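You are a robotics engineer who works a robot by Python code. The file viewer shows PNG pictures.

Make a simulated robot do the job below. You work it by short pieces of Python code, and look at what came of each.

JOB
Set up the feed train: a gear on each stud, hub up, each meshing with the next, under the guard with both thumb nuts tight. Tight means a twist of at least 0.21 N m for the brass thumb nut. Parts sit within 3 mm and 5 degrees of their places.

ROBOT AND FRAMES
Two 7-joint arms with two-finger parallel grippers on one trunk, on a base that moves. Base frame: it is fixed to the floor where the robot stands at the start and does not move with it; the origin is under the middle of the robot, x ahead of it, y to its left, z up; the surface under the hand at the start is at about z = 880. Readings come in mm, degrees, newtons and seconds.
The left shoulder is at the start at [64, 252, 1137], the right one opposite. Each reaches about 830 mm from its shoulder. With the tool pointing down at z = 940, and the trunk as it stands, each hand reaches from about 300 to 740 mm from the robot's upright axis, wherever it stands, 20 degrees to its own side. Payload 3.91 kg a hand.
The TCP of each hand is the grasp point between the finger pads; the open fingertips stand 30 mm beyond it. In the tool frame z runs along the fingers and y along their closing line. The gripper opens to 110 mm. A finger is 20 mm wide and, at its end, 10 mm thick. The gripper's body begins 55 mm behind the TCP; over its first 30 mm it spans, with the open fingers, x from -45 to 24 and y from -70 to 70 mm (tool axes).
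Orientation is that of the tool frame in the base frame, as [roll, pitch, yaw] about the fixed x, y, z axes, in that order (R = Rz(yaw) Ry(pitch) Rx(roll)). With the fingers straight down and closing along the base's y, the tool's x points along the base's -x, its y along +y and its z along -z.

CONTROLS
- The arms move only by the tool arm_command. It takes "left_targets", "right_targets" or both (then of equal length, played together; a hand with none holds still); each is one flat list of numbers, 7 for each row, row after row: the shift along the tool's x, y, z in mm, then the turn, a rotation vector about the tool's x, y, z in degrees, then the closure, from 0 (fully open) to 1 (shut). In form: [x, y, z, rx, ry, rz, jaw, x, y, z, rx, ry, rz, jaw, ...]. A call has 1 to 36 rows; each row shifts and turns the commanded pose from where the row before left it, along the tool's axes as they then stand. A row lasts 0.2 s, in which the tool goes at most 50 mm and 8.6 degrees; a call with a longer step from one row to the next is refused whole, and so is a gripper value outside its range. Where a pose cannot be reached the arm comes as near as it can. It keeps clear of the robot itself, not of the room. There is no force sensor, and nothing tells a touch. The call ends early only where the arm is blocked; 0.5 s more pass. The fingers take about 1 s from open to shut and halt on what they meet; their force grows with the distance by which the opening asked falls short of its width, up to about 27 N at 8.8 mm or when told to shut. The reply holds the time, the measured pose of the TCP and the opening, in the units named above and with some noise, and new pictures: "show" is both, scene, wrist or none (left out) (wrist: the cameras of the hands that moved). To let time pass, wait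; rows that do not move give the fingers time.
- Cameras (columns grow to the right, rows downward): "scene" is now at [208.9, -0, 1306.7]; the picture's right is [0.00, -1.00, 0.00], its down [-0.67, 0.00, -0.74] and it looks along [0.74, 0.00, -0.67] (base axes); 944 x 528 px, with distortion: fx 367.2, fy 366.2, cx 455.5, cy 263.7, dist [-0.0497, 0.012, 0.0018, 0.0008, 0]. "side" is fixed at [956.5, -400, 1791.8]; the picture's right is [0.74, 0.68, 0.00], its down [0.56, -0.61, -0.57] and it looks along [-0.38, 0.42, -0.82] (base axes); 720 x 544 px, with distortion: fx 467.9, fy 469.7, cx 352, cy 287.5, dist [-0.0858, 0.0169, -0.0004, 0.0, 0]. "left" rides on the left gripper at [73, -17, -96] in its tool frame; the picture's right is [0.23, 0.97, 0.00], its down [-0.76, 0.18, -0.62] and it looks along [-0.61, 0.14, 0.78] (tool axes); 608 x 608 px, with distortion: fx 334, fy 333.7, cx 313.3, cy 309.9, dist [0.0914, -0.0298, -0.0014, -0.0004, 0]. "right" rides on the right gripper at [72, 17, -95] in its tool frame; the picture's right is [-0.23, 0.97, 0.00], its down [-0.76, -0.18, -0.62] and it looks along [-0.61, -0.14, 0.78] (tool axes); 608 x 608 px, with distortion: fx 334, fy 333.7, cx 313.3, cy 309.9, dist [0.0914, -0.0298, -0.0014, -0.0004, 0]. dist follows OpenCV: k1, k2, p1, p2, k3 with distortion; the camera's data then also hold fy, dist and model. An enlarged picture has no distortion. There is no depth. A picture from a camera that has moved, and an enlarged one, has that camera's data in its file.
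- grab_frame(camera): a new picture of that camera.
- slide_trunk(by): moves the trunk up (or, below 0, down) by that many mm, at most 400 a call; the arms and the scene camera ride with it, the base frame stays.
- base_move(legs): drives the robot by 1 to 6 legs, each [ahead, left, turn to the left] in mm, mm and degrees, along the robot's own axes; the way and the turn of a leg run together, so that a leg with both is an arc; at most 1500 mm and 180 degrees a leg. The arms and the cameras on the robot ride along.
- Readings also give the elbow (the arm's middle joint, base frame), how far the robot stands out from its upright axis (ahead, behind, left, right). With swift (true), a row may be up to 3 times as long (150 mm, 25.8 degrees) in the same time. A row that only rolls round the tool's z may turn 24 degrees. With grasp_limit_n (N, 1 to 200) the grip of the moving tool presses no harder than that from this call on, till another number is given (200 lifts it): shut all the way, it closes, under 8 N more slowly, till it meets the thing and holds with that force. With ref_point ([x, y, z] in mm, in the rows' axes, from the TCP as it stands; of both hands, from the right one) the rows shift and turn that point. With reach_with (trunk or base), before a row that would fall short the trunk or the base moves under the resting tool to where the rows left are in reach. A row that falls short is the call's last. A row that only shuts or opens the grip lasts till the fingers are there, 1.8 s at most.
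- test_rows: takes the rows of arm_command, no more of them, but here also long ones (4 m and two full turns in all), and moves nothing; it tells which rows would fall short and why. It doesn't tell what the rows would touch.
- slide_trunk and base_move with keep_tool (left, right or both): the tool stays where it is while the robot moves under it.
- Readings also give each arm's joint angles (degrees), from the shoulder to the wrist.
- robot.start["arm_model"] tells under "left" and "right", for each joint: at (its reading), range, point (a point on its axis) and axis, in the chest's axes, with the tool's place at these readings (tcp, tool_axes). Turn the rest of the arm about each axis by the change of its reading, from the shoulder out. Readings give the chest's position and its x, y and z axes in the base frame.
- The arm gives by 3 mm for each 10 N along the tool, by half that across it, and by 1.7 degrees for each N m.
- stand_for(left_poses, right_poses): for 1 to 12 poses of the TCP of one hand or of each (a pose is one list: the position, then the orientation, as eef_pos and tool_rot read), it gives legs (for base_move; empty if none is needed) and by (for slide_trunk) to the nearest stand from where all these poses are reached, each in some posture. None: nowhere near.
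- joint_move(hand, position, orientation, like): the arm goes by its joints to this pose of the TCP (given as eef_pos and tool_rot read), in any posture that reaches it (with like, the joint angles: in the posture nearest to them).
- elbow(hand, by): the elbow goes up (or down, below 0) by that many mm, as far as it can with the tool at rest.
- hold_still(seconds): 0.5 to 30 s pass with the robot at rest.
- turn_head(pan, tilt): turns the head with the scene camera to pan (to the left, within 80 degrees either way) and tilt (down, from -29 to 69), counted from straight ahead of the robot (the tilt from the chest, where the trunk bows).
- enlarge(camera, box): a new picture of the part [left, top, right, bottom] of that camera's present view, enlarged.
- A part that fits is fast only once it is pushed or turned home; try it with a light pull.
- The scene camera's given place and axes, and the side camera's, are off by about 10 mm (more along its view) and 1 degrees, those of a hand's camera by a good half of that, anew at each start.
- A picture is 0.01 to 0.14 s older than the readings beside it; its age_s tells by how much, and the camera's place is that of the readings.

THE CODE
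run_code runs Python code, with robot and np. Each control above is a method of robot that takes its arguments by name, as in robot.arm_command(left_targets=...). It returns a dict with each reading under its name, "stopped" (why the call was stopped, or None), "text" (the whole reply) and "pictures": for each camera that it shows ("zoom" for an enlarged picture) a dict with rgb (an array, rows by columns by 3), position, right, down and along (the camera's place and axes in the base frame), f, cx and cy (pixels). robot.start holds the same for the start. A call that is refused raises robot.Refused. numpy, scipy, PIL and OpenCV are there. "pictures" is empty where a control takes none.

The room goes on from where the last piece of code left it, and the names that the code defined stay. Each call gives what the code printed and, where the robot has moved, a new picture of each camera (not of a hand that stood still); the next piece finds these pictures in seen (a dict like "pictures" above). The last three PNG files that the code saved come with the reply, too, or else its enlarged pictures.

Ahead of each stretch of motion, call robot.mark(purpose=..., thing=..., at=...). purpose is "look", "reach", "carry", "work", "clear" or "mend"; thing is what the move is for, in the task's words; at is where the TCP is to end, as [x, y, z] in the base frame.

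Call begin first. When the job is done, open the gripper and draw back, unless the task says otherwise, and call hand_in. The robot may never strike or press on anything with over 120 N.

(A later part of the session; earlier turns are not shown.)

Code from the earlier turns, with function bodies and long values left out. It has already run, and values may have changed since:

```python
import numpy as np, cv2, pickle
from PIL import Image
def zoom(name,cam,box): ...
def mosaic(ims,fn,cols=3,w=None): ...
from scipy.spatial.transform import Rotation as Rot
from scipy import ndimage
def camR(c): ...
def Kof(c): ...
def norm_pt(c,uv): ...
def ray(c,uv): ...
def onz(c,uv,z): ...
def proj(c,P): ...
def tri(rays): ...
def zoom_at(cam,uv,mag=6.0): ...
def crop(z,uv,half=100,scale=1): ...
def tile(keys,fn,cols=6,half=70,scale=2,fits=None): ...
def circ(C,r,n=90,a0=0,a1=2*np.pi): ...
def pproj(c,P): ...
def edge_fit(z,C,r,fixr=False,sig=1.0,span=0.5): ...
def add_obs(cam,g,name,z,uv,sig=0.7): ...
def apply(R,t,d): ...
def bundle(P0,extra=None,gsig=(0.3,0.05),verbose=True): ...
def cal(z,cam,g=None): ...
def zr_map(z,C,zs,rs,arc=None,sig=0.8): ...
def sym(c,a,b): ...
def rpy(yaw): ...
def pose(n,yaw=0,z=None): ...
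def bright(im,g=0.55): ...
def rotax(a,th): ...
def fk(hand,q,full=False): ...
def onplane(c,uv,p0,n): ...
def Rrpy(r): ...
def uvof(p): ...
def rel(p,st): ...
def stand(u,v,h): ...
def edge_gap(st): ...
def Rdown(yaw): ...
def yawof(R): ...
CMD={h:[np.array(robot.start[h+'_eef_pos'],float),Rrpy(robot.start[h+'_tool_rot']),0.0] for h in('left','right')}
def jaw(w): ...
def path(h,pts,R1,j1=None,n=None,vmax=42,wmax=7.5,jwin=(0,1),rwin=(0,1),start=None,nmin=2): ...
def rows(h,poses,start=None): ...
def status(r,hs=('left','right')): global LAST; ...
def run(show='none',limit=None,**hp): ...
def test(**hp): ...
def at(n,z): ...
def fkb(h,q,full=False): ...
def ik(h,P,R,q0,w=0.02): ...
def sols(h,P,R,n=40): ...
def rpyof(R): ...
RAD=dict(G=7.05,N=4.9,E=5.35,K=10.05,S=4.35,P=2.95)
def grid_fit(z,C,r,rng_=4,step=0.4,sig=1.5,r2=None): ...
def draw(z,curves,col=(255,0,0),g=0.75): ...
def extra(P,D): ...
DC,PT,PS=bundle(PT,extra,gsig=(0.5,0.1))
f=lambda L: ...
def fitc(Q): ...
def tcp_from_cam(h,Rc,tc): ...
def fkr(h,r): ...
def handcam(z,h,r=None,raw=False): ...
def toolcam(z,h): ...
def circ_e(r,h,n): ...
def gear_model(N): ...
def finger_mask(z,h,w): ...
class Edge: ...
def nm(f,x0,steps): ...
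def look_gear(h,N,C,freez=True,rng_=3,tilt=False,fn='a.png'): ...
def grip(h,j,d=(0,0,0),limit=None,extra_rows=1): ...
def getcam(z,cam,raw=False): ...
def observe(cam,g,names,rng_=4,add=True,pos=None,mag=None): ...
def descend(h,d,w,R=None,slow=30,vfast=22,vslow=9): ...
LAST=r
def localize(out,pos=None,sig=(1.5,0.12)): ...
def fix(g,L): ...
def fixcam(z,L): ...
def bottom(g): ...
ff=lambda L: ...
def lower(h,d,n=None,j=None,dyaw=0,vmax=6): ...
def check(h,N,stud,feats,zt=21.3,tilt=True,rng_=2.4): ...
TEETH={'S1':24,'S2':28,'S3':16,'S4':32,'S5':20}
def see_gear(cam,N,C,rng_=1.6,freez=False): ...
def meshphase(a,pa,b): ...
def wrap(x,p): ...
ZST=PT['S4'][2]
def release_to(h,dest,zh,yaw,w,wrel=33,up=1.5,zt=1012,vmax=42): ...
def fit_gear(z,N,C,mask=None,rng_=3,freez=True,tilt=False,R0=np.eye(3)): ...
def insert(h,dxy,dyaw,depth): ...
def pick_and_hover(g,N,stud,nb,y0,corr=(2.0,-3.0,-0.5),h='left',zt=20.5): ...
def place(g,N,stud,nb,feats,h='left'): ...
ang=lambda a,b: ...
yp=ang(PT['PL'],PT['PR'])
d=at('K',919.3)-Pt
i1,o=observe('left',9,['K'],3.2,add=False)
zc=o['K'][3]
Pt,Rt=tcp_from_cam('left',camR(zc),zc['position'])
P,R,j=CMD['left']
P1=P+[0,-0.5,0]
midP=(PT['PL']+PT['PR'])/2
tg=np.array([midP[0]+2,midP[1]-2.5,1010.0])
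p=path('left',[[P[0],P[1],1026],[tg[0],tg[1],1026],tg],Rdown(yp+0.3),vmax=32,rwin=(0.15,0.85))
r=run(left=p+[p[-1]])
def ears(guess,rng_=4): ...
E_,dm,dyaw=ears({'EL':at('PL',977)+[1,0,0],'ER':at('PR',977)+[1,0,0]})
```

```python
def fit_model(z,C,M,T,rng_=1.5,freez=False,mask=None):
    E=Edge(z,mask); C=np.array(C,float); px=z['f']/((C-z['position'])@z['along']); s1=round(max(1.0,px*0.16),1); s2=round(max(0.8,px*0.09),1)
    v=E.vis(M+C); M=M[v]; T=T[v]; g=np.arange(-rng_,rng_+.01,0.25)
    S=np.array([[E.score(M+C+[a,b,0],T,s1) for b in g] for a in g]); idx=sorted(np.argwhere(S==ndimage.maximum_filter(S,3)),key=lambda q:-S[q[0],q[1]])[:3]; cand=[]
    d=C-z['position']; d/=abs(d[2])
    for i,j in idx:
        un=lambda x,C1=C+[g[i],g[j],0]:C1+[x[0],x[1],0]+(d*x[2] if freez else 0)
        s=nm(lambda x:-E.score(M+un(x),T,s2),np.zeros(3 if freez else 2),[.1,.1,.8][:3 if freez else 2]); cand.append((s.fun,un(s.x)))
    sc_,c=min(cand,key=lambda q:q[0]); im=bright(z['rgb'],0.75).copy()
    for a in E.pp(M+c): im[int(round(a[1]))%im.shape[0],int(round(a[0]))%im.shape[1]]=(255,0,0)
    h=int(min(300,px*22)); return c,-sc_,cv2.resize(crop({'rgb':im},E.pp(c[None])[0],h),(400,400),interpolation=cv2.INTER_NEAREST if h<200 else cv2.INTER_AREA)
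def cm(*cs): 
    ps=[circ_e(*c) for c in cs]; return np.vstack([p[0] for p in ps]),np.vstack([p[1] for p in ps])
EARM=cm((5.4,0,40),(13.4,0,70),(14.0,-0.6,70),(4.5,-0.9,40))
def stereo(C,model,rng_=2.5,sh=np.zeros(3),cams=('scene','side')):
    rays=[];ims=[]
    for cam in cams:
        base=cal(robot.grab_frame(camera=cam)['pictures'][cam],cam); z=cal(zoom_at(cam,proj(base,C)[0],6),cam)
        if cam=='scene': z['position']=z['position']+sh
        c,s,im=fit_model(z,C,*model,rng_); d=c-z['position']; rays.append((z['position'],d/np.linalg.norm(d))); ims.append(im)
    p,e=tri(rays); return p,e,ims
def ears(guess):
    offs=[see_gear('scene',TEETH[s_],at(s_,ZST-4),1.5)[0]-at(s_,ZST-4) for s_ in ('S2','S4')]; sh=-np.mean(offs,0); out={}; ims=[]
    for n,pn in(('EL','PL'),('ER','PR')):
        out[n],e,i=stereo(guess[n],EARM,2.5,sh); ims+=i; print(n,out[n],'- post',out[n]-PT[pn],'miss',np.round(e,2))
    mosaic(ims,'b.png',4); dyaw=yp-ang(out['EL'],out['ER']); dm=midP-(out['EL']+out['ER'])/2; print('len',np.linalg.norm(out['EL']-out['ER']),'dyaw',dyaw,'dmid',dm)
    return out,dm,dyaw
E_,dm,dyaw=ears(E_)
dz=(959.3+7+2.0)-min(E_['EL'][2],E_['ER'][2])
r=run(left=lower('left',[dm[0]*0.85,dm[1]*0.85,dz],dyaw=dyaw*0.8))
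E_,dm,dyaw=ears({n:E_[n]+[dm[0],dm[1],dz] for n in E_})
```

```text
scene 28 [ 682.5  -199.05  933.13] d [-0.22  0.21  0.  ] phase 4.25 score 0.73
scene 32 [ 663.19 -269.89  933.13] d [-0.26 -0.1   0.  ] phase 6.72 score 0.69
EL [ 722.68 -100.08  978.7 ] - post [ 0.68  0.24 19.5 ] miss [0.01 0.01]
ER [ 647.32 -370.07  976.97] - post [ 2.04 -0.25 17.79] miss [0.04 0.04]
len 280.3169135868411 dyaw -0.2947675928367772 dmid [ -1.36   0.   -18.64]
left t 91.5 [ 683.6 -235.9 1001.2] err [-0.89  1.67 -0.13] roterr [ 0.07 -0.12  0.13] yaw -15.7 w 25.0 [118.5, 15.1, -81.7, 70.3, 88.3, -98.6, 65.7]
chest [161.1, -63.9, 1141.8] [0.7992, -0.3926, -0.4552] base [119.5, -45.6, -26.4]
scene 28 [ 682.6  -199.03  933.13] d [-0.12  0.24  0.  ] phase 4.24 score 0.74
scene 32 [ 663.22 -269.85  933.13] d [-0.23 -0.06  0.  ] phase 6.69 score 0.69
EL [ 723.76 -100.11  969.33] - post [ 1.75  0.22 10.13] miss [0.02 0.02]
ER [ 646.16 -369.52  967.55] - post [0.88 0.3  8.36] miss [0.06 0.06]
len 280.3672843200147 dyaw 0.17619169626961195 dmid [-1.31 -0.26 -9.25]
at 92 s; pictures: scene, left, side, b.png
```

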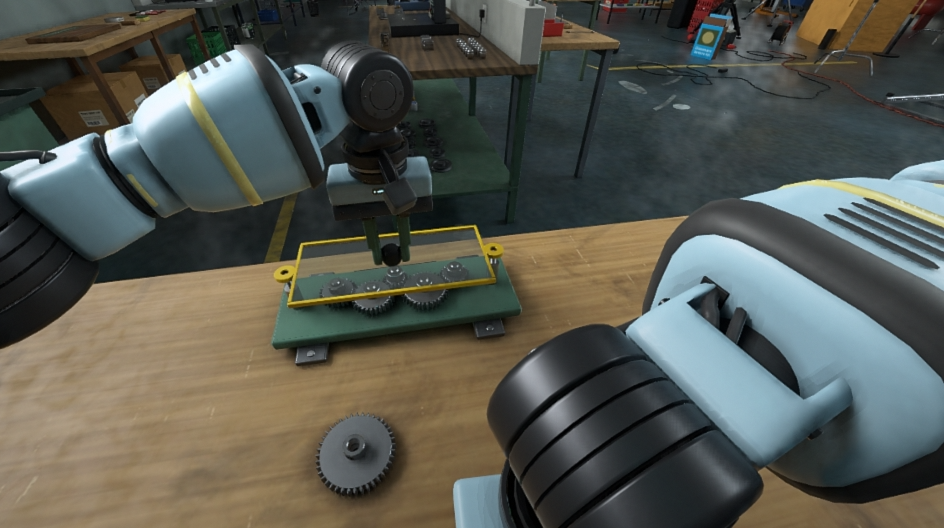

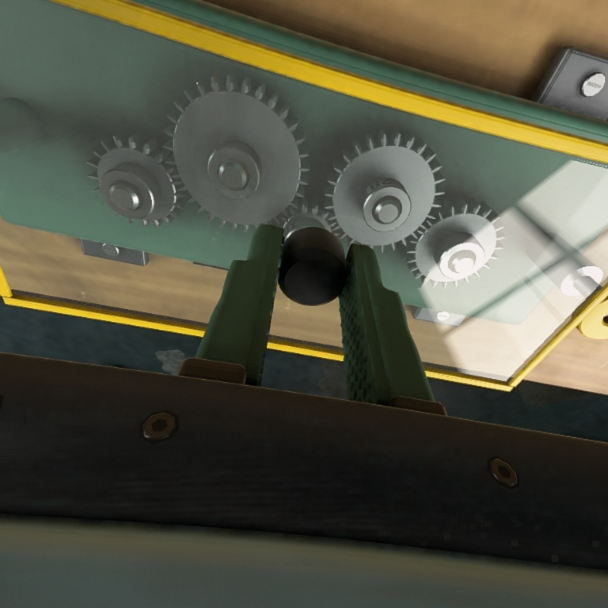

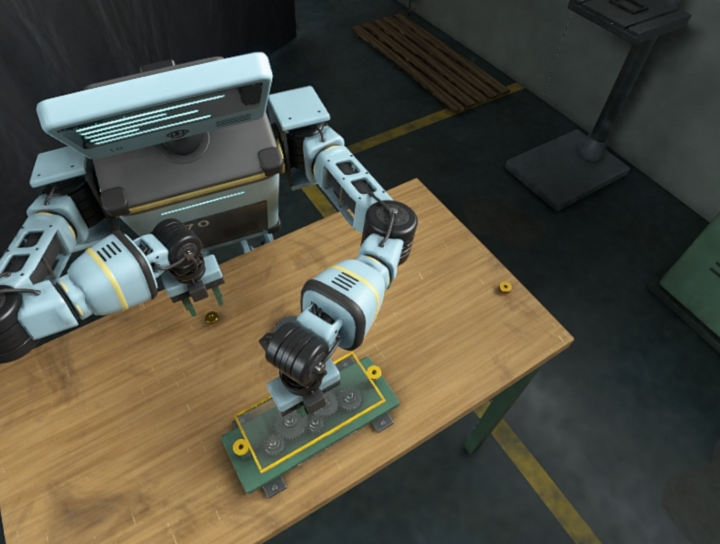

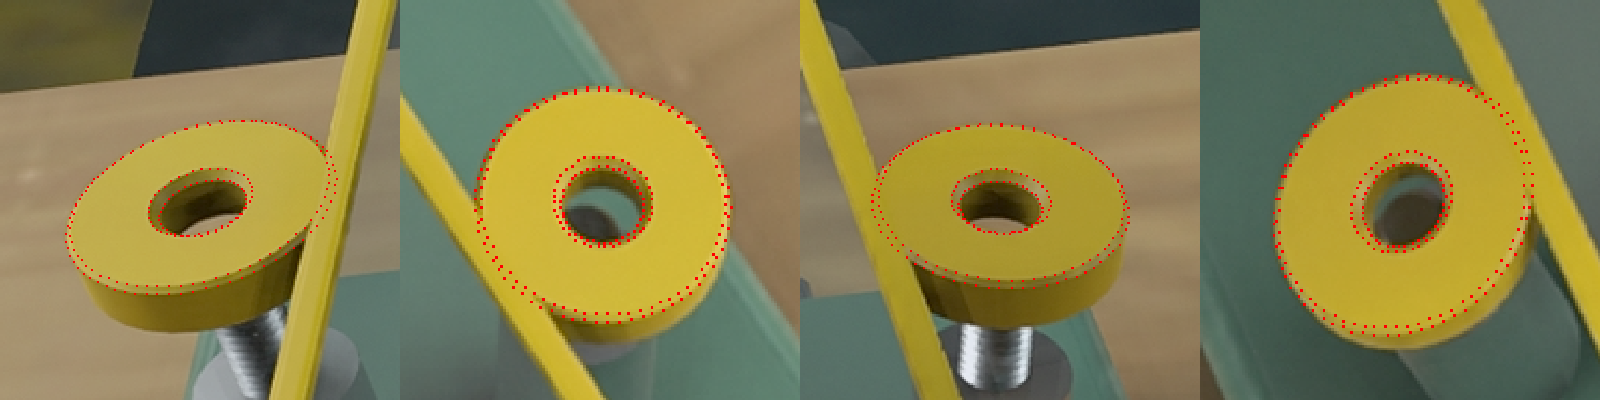

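```python
P,R,j=CMD['left']; R1=Rot.from_euler('z',0.1,degrees=True).as_matrix()@R
r=run(left=[[P+[-1.3,-0.25,-z_],R1,j] for z_ in (0.3,1.2,3,5.5,7.5)])
E_,dm,dyaw=ears({n:E_[n]+[dm[0],dm[1],-7.5] for n in E_})
```

```text
left t 92.9 [ 682.1 -235.9  994.3] err [-1.09  1.92  0.47] roterr [ 0.07 -0.12  0.13] yaw -15.6 w 25.0 [117.8, 15.2, -81.8, 70.8, 87.9, -98.0, 66.1]
chest [161.1, -64.0, 1141.8] [0.7991, -0.3926, -0.4552] base [119.5, -45.7, -26.4]
scene 28 [ 682.5  -199.03  933.13] d [-0.22  0.23  0.  ] phase 4.28 score 0.70
scene 32 [ 663.13 -269.84  933.13] d [-0.32 -0.05  0.  ] phase 6.64 score 0.66
EL [ 722.02 -100.96  962.14] - post [ 0.01 -0.63  2.94] miss [0.01 0.01]
ER [ 644.81 -370.45  960.96] - post [-0.47 -0.63  1.77] miss [0.06 0.06]
len 280.3376557995742 dyaw 0.09512919591870173 dmid [ 0.23  0.63 -2.35]
at 93 s; pictures: scene, left, side, b.png
```

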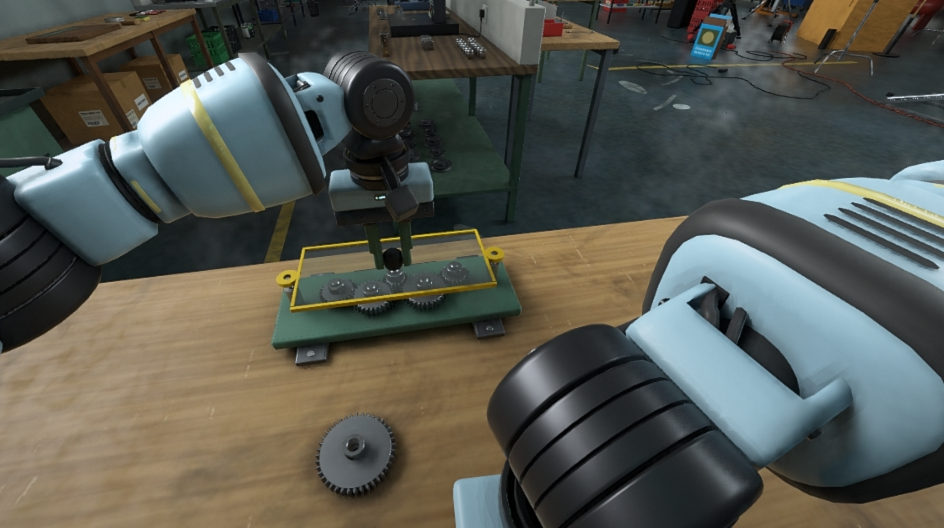

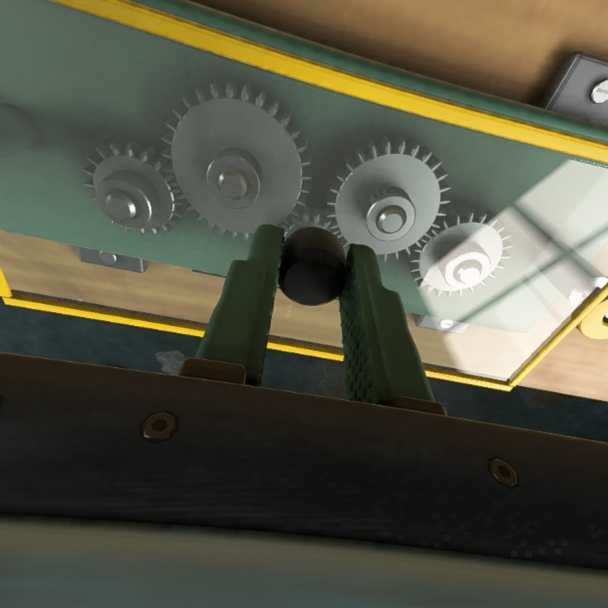

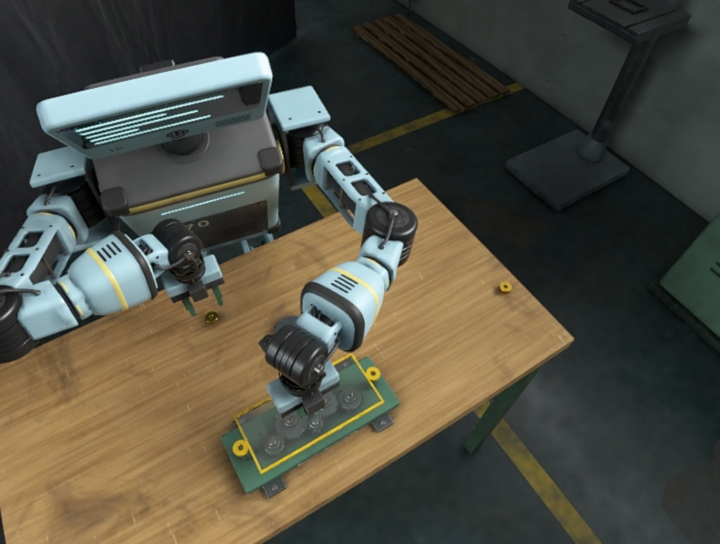

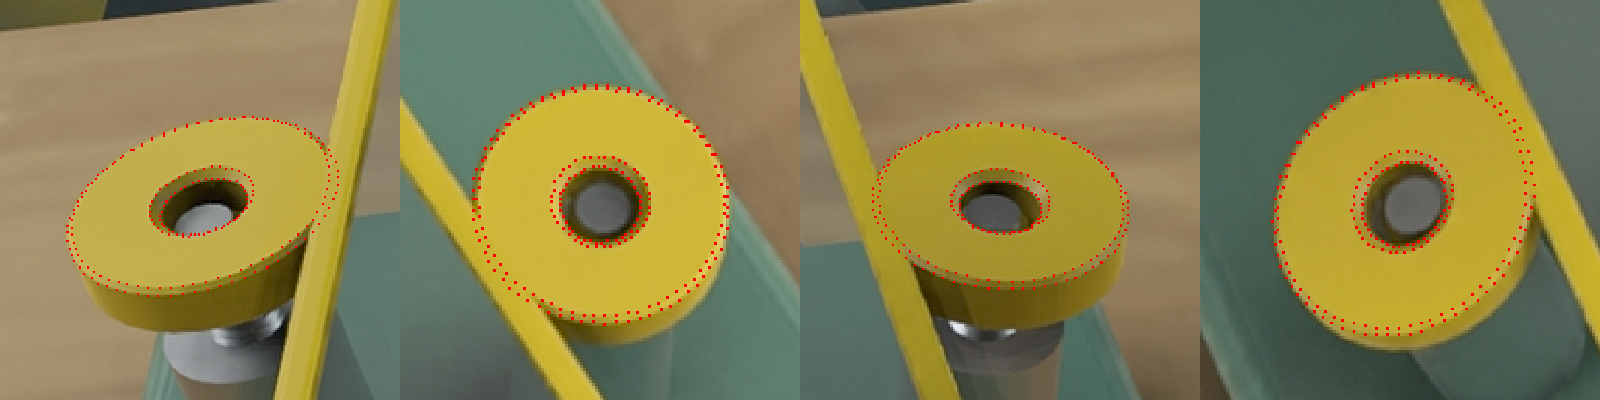

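```python
r=run(left=lower('left',[0.15,0.45,-11.8],vmax=4))
E_,dm,dyaw=ears({'EL':at('PL',950.3),'ER':at('PR',950.3)})
```

```text
left t 93.9 [ 683.2 -235.8  982.2] err [-0.14  1.57  0.17] roterr [-0.22 -0.04  0.23] yaw -15.5 w 25.0 [116.7, 15.4, -82.1, 71.2, 87.1, -97.1, 66.2]
chest [161.0, -63.8, 1141.9] [0.7992, -0.3926, -0.455] base [119.5, -45.6, -26.4]
scene 28 [ 682.56 -199.02  933.13] d [-0.17  0.24  0.  ] phase 4.28 score 0.67
scene 32 [ 663.2  -269.85  933.13] d [-0.25 -0.06  0.  ] phase 6.75 score 0.61
EL [ 722.13 -100.82  950.18] - post [ 0.12 -0.49 -9.02] miss [0.02 0.02]
ER [ 644.97 -370.38  950.19] - post [-0.31 -0.55 -9.  ] miss [0.07 0.07]
len 280.38391916468424 dyaw 0.08246247022199782 dmid [0.09 0.52 9.01]
at 94 s; pictures: scene, left, side, b.png
```

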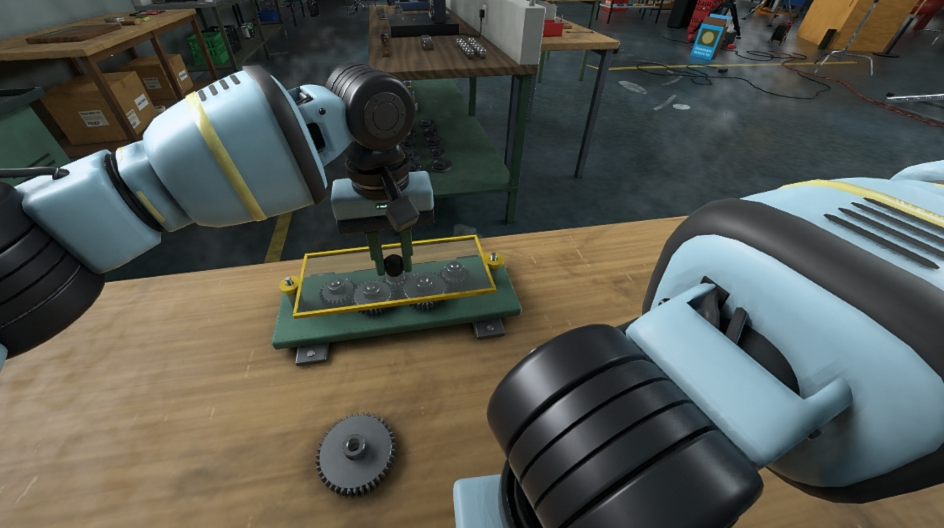

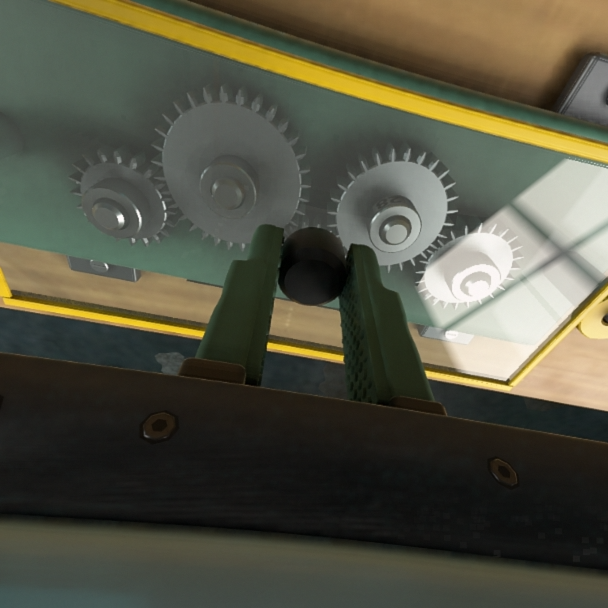

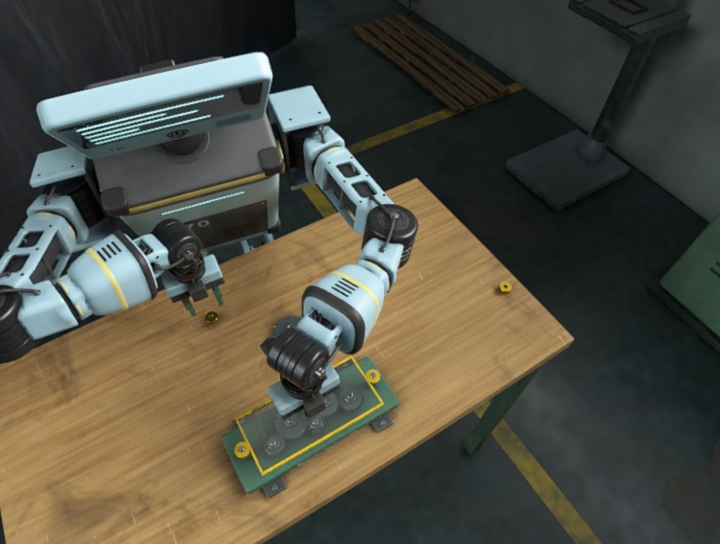

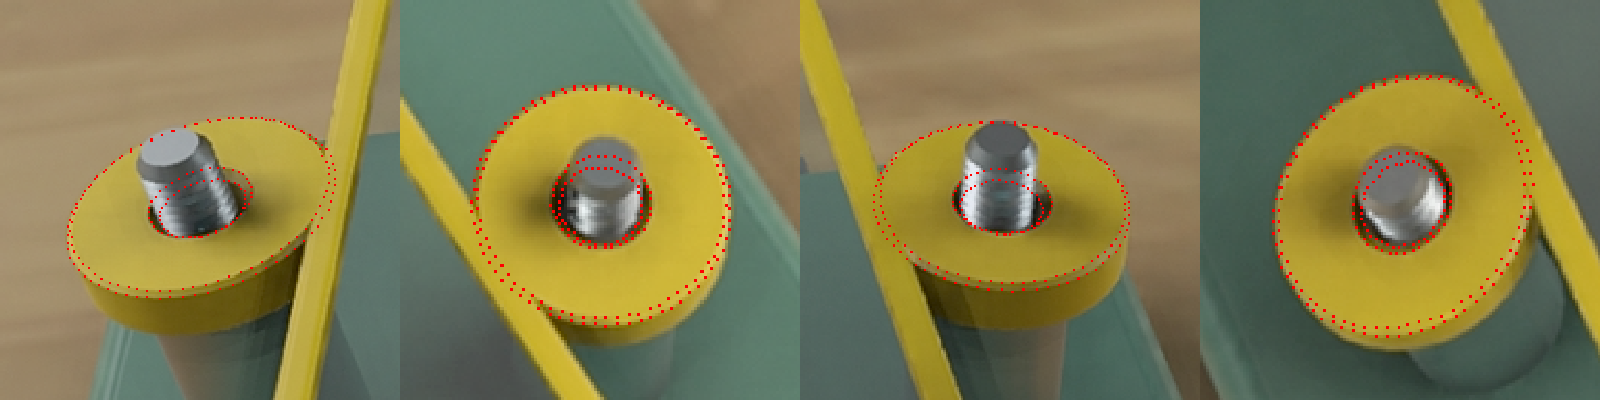

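```python
p=release_to('left',PT['NL']+[2.5,-2.5,0],955,35,50,wrel=37,up=0.2,zt=1030); print(len(p)); test(left=p+[[at('NL',913),Rdown(35),0.6]])
robot.mark(purpose='reach',thing='thumb nut',at=[float(x) for x in at('NL',914)])
r=run(left=p+[p[-1]])
def nutzoom(h,C,m=6):
    base=handcam(robot.grab_frame(camera=h)['pictures'][h],h); z0=zoom_at(h,proj(base,np.array(C)-[0,0,4])[0],m); return z0,handcam(z0,h)
zl0,zl=nutzoom('left',PT['NL']); zr0,zr=nutzoom('right',PT['NR'])
mosaic([bright(zl['rgb'],0.7),bright(zr['rgb'],0.7)],'a.png',2)
```

```text
21
every row is in reach
left t 98.9 [787.7 305.4 952.8] err [-3.04  2.28 -2.2 ] roterr [-0.25  0.19  0.3 ] yaw 35.3 w 49.0 [104.3, 81.7, -74.6, 81.6, 88.1, -92.9, 61.2]
chest [158.6, -64.1, 1146.3] [0.8016, -0.3938, -0.4499] base [119.5, -45.6, -26.4]
at 99 s; pictures: scene, left, side, a.png
```

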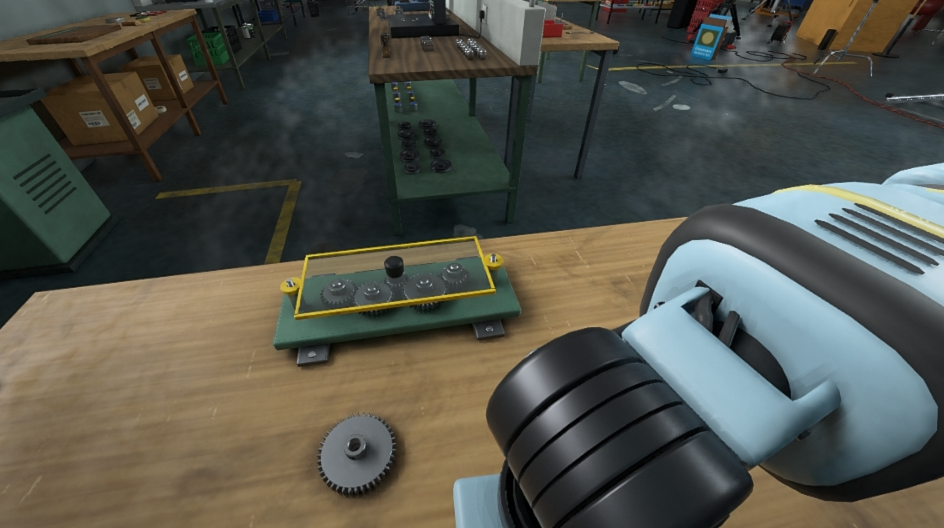

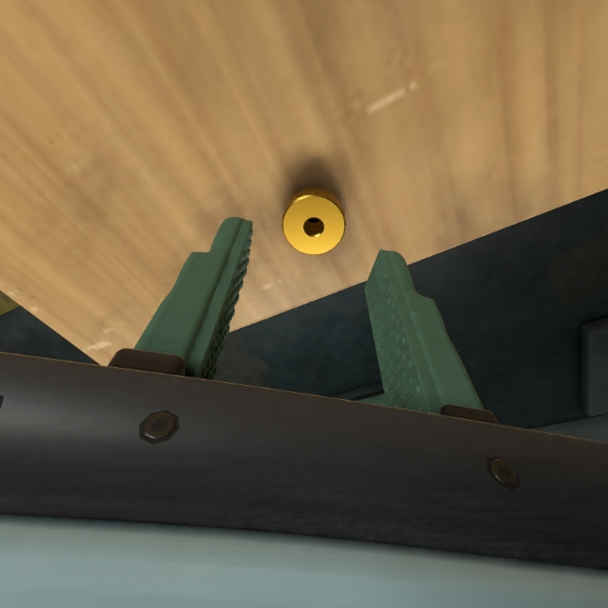

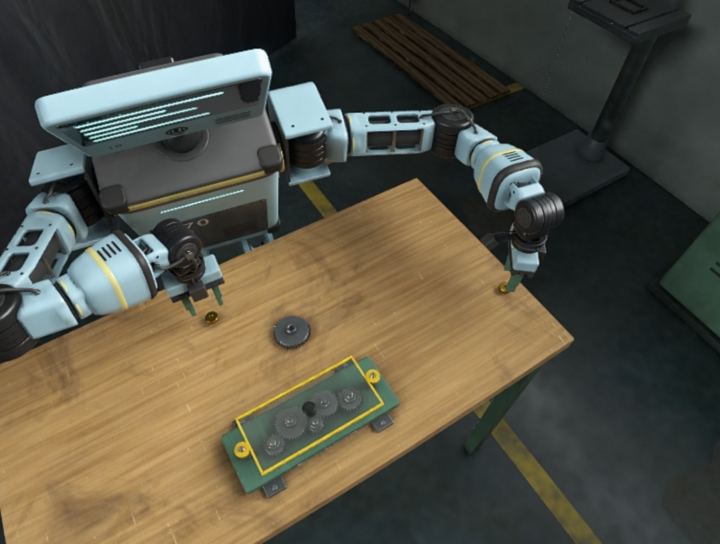

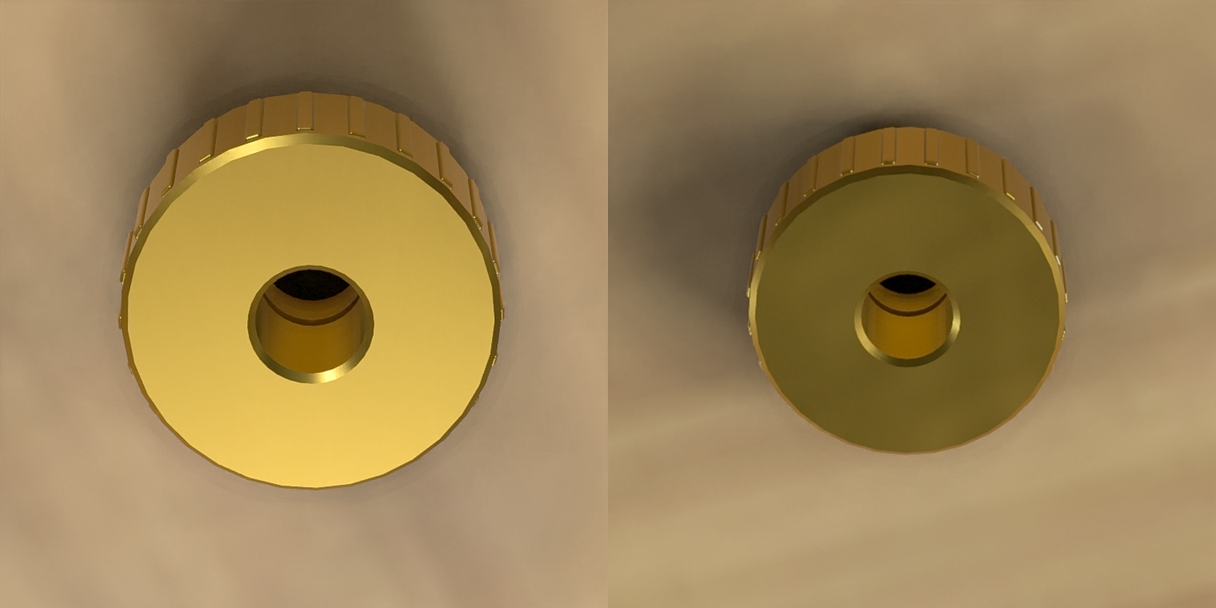

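```python
i1,o=observe('left',9,['NL'],3.2,add=False); i2,o2=observe('right',9,['NR'],4,add=False)
for z,C in[(zl,o['NL'][0]),(zr,o2['NR'][0])]:
    print(ff(zr_map(z,C,np.arange(882,896,0.2),np.arange(13.5,15.8,0.05))), ff(zr_map(z,C,np.arange(878,896,0.2),np.arange(3.6,5.3,0.05),arc=np.pi)))
    print(edge_fit(z,C,14.3,span=0.2))
NUTM=cm((4.9,0,40),(14.3,0,110))
def look_nut(h,C,freez=True,rng_=3,fn='a.png'):
    z0,z=nutzoom(h,C); c,s,im=fit_model(z,C,*NUTM,rng_,freez,finger_mask(z0,h,LAST[h+'_width']))
    if fn: Image.fromarray(im).save(fn)
    Pt,Rt=tcp_from_cam(h,camR(z),z['position'])
    print(h,'nut',c,'score %.2f'%s,'| tcp',Pt,'yaw %.2f'%yawof(Rt),'nut-tcp',c-Pt,'in tool',Rt.T@(c-Pt))
    return dict(c=c,tcp=Pt,R=Rt,z=z,z0=z0,s=s,im=im,ph=0)
nl=look_nut('left',PT['NL']); nr=look_nut('right',PT['NR'],rng_=4); mosaic([nl['im'],nr['im']],'a.png',2)
```

```text
left NL [788.05 305.71 894.03] d [-0.2   0.09] r 4.98 s 2.13
right NR [ 339.98 -224.21  894.04] d [-0.93 -0.4 ] r 4.97 s 1.28
[(894.0, 14.4, 2.04), (893.4, 15.0, 1.61), (892.2, 14.6, 1.23), (884.4, 15.0, 1.14), (882.4, 14.3, 0.91), (890.2, 15.3, 0.79)] [(894.0, 5.0, 2.31), (893.4, 4.4, 1.6), (893.0, 4.6, 1.41), (891.6, 4.0, 0.95), (890.6, 3.6, 0.92), (891.0, 3.7, 0.91)]
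(array([788.04, 305.73, 894.03]), np.float64(14.413754368420218), np.float64(2.0196083313917352))
[(894.0, 14.3, 1.46), (893.6, 15.0, 1.37), (884.2, 14.8, 1.14), (884.8, 15.0, 1.12), (892.2, 14.4, 1.05), (883.2, 14.4, 1.03)] [(893.6, 4.3, 1.68), (894.0, 4.9, 1.36), (894.4, 4.8, 1.24), (891.8, 3.6, 0.94), (895.6, 4.1, 0.93), (892.6, 3.9, 0.91)]
(array([ 340.  , -224.22,  894.04]), np.float64(14.302313212163979), np.float64(1.33968701104412))
left nut [787.65 305.29 895.29] score 1.66 | tcp [787.94 305.32 952.97] yaw 35.35 nut-tcp [ -0.29  -0.03 -57.69] in tool [-0.03  0.22 57.69]
right nut [ 339.98 -224.21  894.08] score 1.06 | tcp [ 338.92 -223.69  961.55] yaw -20.20 nut-tcp [  1.06  -0.52 -67.47] in tool [-1.3  -0.2  67.47]
at 99 s; pictures: a.png
```

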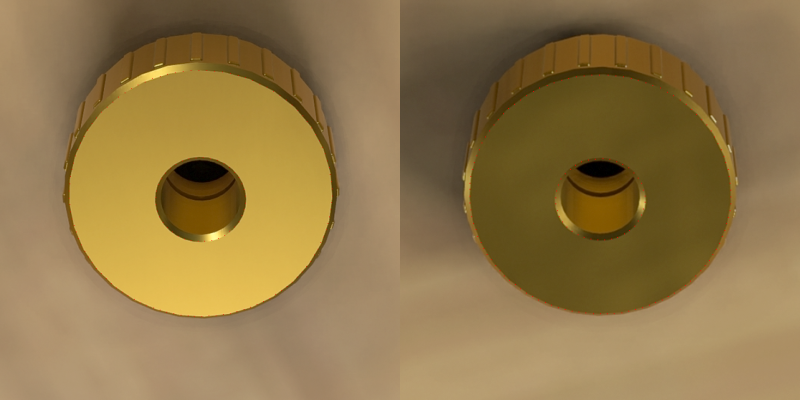

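```python
NUTM=cm((4.97,0,40),(14.36,0,110))
nl=look_nut('left',PT['NL'])
d=nl['c']-nl['tcp']+[0,0,19.3]
r=run(left=descend('left',d,42,vfast=14))
nl=look_nut('left',nl['c'])
```

```text
left nut [787.86 305.54 894.59] score 1.71 | tcp [787.94 305.32 952.97] yaw 35.35 nut-tcp [ -0.07   0.22 -58.39] in tool [-0.35  0.3  58.39]
left t 100.5 [787.2 306.8 914.5] err [-3.47  3.46 -1.41] roterr [-0.25  0.19  0.3 ] yaw 35.3 w 42.4 [100.0, 81.5, -76.0, 81.1, 88.3, -87.2, 60.9]
chest [158.6, -64.1, 1146.3] [0.8016, -0.3938, -0.4499] base [119.5, -45.6, -26.4]
left nut [787.32 305.46 894.04] score 1.89 | tcp [787.49 306.47 914.69] yaw 35.32 nut-tcp [ -0.17  -1.01 -20.65] in tool [ 0.63 -0.7  20.66]
at 100 s; pictures: scene, left, side, a.png
```

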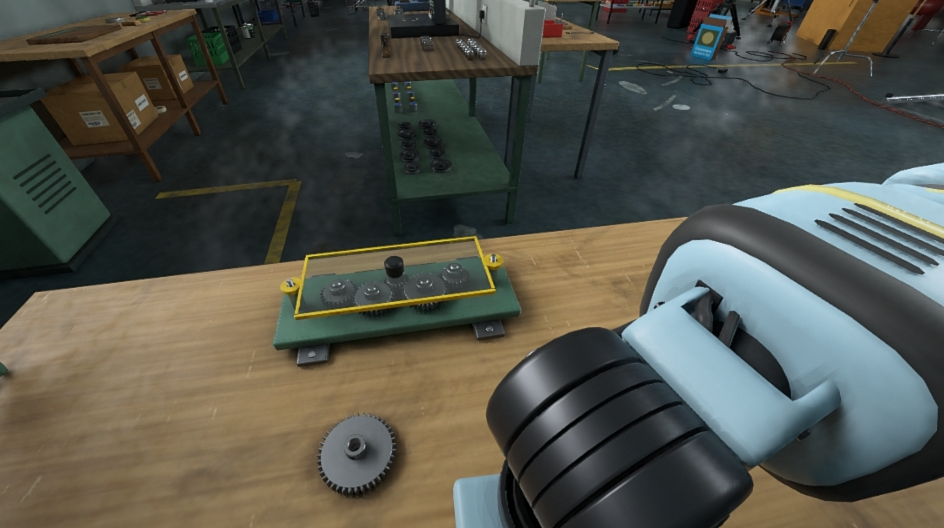

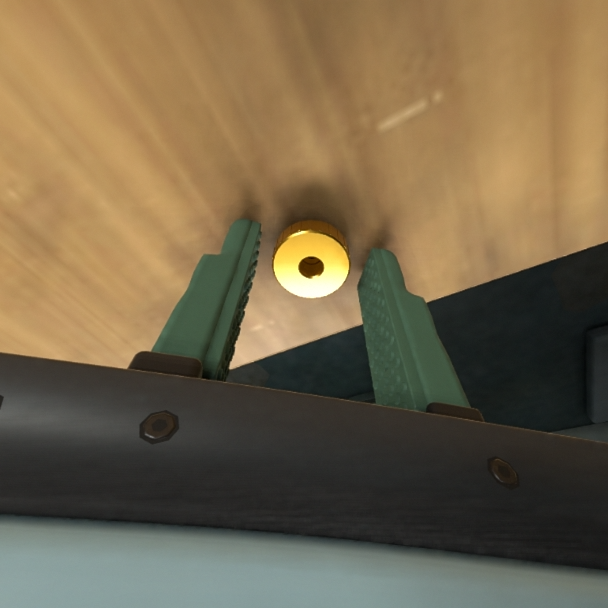

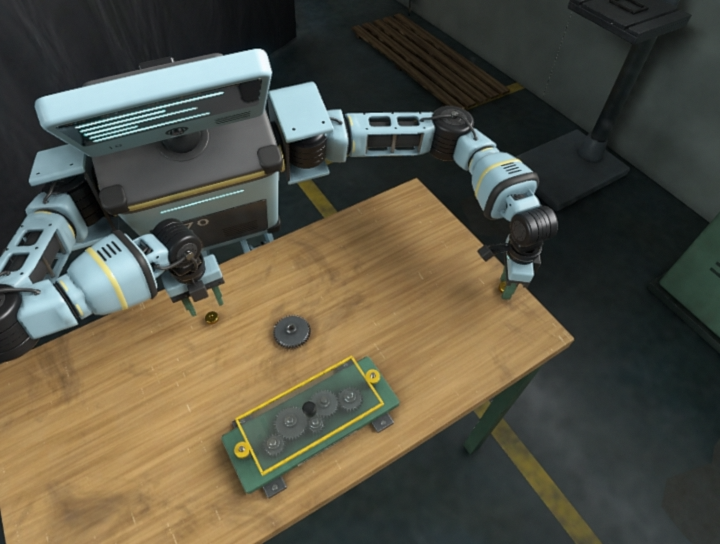

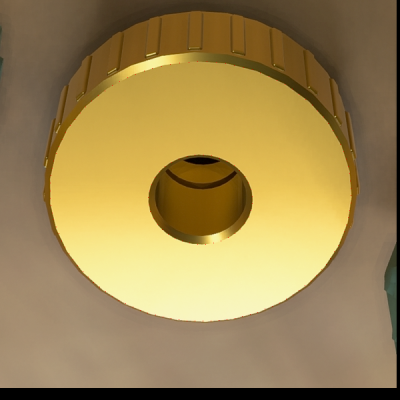

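```python
P,R,j=CMD['left']; P1=P+[-0.2,-0.9,-1.2]
r=run(left=[[P1,R,j+0.04],[P1,R,1.0],[P1,R,1.0]]); assert 26<r['left_width']<32
tg=at('PL',959.2+8+15+20)+[2,-2.3,0.3]
p=path('left',[[P[0],P[1],1018],[tg[0],tg[1],1018],tg],Rdown(88),vmax=42,rwin=(0.1,0.9)); print(len(p))
test(left=p+[[tg-[0,0,12],Rdown(88-a_),1] for a_ in range(0,331,30)])
robot.mark(purpose='carry',thing='thumb nut',at=[float(x) for x in at('PL',993)])
r=run(left=p+[p[-1]]); print([l for l in r['text'].split('\n') if 'allow' in l])
nl=look_nut('left',np.array(r['left_eef_pos'])-[0,0,20])
```

```text
left t 101.3 [787.6 304.7 914.9] err [-2.87  2.26  0.19] roterr [-0.25  0.19  0.3 ] yaw 35.3 w 29.1 [99.9, 81.5, -76.0, 81.2, 88.3, -87.1, 61.0]
chest [158.4, -64.3, 1146.3] [0.8016, -0.3937, -0.4498] base [119.5, -45.6, -26.4]
15
every row is in reach
left t 105.0 [ 721.3 -103.8 1002.6] err [-2.71 -1.17  0.1 ] roterr [-0.1  0.1  0.5] yaw 88.5 w 29.1 [111.2, 35.4, -72.9, 86.2, 84.7, -103.6, 164.2]
chest [158.4, -62.5, 1148.2] [0.8033, -0.3946, -0.4461] base [119.5, -45.7, -26.4]
["left joints allow a turn about the tool's z of: [330.0, -10.0]"]
left nut [ 721.65 -103.98  982.62] score 1.13 | tcp [ 721.54 -103.94 1002.46] yaw 88.47 nut-tcp [  0.1   -0.03 -19.84] in tool [ 0.02 -0.15 19.84]
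at 105 s; pictures: scene, left, side, a.png
```

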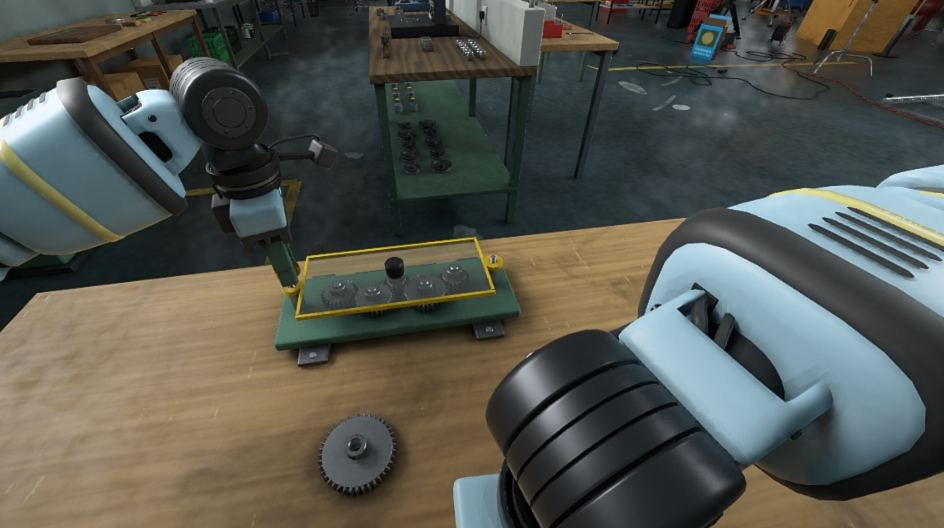

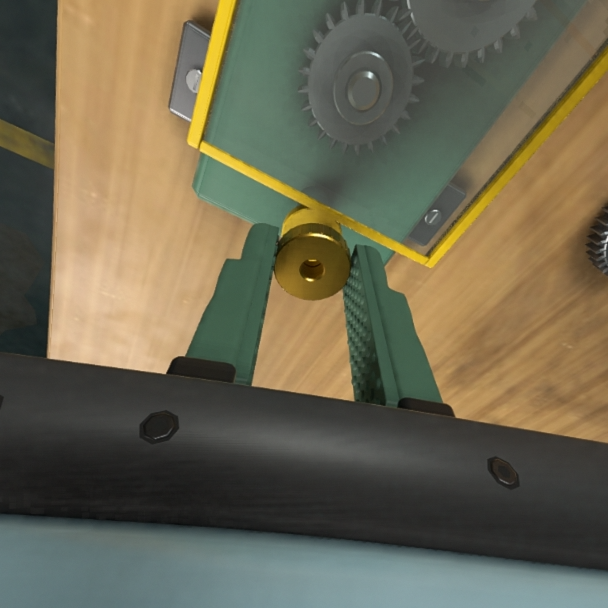

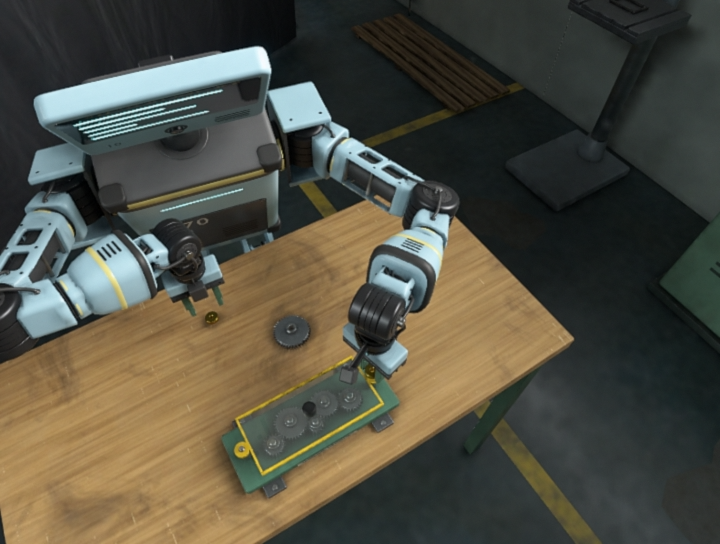

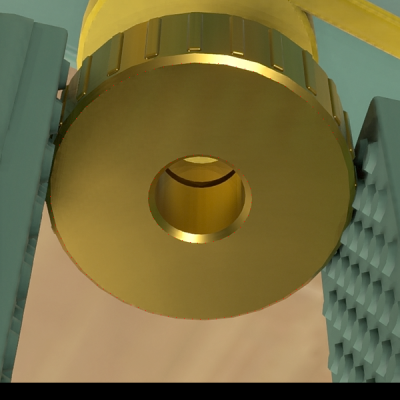

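```python
def side_nut(C,rng_=4,cam='side'):
    base=cal(robot.grab_frame(camera=cam)['pictures'][cam],cam); z=cal(zoom_at(cam,proj(base,C)[0],6),cam)
    c,s,im=fit_model(z,C,*NUTM,rng_); print(cam,'nut',c,'score %.2f'%s); return c,im
i1,o=observe('left',99,['S1'],4,add=False)
gs=look_gear('left',24,at('S1',ZST-4)+np.r_[(o['S1'][0]-PT['S1'])[:2],0],fn='c.png',rng_=1)
print('gear offset',gs['c']-at('S1',ZST-4))
c,im=side_nut(nl['c'])
print('hand est',nl['c']-(o['S1'][0]-PT['S1'])-PT['PL'],'side est',c-PT['PL'])
z0=zoom_at('left',(312,235),5); z=handcam(z0,'left'); ce,s,ime=fit_model(z,E_['EL'],*cm((13.4,0,160),(14.0,-0.6,160)),4,False,finger_mask(z0,'left',29)*(np.arange(608)[:,None]<245).astype(np.uint8)); print('ear',ce-E_['EL'],s)
mosaic([im,i1[0],ime],'b.png',3)
```

```text
left S1 [ 712.55 -157.49  937.14] d [-0.68 -0.34] r 4.51 s 0.75
left gear 24 [ 712.67 -157.57  934.91] phase 14.91 tilt [0 0] score 0.56 | tcp [ 721.54 -103.94 1002.46] yaw 88.47 gear-tcp [ -8.87 -53.63 -67.56] in tool [53.8   7.27 67.62]
gear offset [-0.55 -0.43  1.78]
side nut [ 722.06 -103.6   982.62] score 0.93
hand est [ 0.32 -3.31 23.42] side est [ 0.06 -3.28 23.42]
ear [-0.61 -2.69  0.  ] 0.5632214329754011
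at 105 s; pictures: c.png, b.png
```

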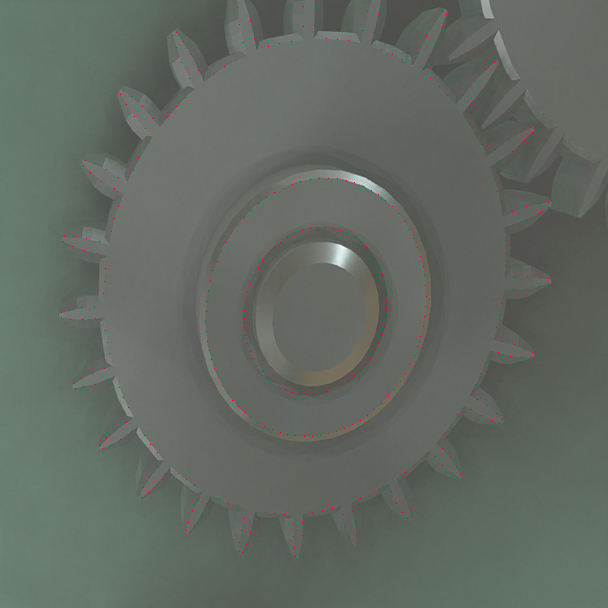

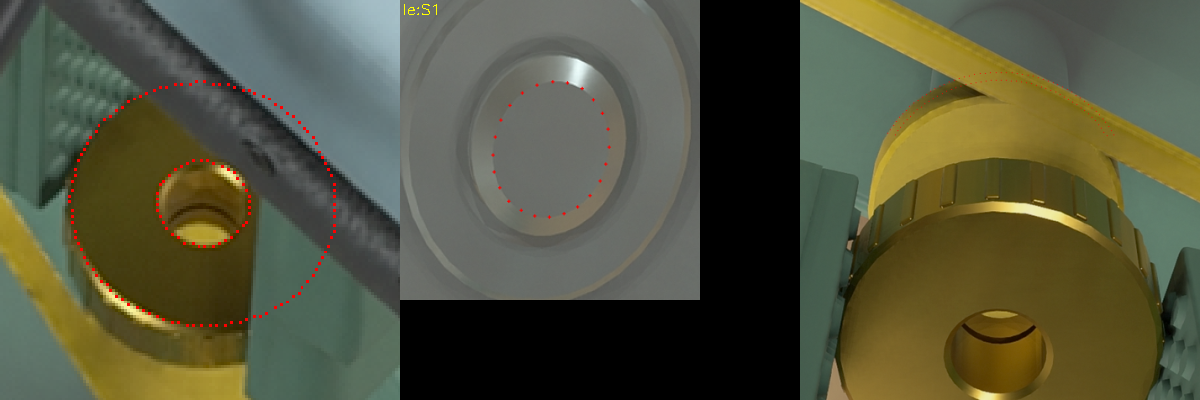

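```python
def nut_check(h,post,stud,zt=19.9):
    n=look_nut(h,np.array(LAST[h+'_eef_pos'])-[0,0,zt],rng_=2.5,fn=None)
    i1,o=observe(h,99,[stud],2.5,add=False); e1=n['c']-(o[stud][0]-PT[stud])-PT[post]
    c,im=side_nut(n['c'],2.5); print('hand est',e1,'side est',c-PT[post]); mosaic([n['im'],im,i1[0]],'b.png',3); return n,e1,c-PT[post]
r=run(left=lower('left',[-0.2,2.7,-6.8],n=3))
nl,e1,e2=nut_check('left','PL','S1')
```

```text
left t 105.8 [723.5 -97.  995.3] err [-0.31  2.93 -0.4 ] roterr [-0.1  0.1  0.5] yaw 88.5 w 29.1 [110.4, 36.2, -72.9, 86.9, 84.4, -103.1, 163.8]
chest [158.5, -62.5, 1148.2] [0.8032, -0.3946, -0.4462] base [119.5, -45.6, -26.4]
left nut [723.76 -97.43 975.64] score 1.09 | tcp [723.64 -97.33 995.38] yaw 88.46 nut-tcp [  0.12  -0.1  -19.74] in tool [ 0.07 -0.17 19.74]
left S1 [ 713.37 -156.27  937.14] d [0.14 0.88] r 4.50 s 0.72
side nut [723.25 -98.27 975.64] score 0.94
hand est [ 1.61  2.02 16.44] side est [ 1.24  2.06 16.44]
at 106 s; pictures: scene, left, side, b.png
```

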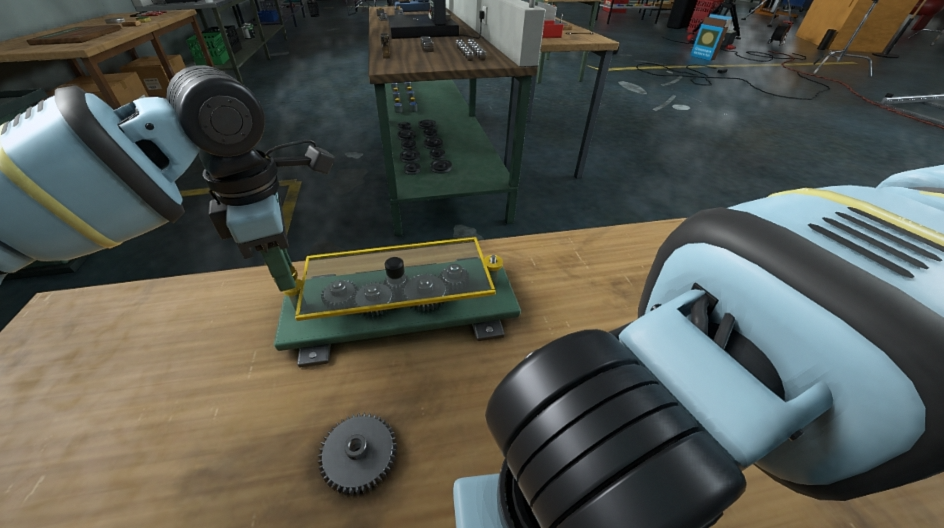

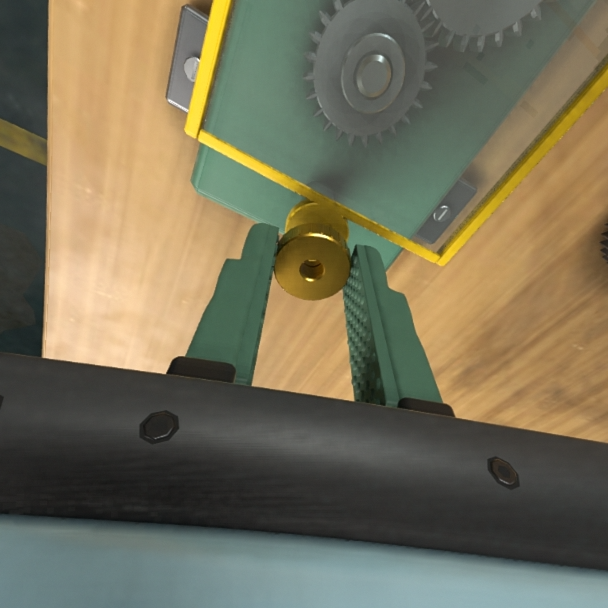

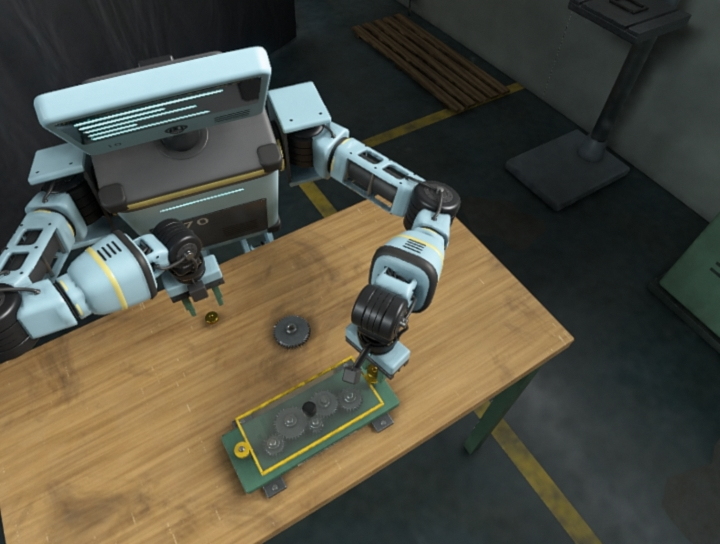

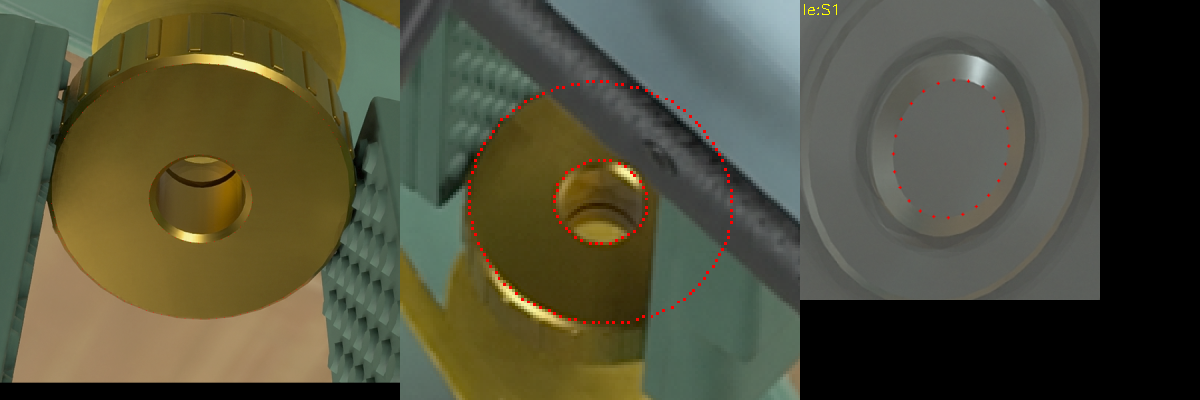

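```python
P,R,j=CMD['left']
r=run(left=[[P+[-0.55,-0.8,-0.2],R,j],[P+[-1.1,-1.55,-0.4],R,j],[P+[-1.1,-1.55,-0.4],R,j]])
nl,e1,e2=nut_check('left','PL','S1')
```

```text
left t 106.5 [722.  -98.8 995.8] err [-0.71  2.68  0.5 ] roterr [-0.1  0.1  0.5] yaw 88.5 w 29.1 [110.5, 36.0, -72.9, 86.8, 84.4, -103.2, 164.0]
chest [158.4, -62.4, 1148.2] [0.8033, -0.3946, -0.4461] base [119.5, -45.6, -26.4]
left nut [722.47 -98.9  976.12] score 1.13 | tcp [722.36 -98.87 995.97] yaw 88.46 nut-tcp [  0.11  -0.04 -19.85] in tool [ 0.   -0.15 19.85]
left S1 [ 712.98 -156.53  937.14] d [-0.25  0.62] r 4.48 s 0.74
side nut [722.35 -99.43 976.12] score 0.93
hand est [ 0.71  0.8  16.92] side est [ 0.34  0.9  16.92]
at 107 s; pictures: scene, side, b.png
```

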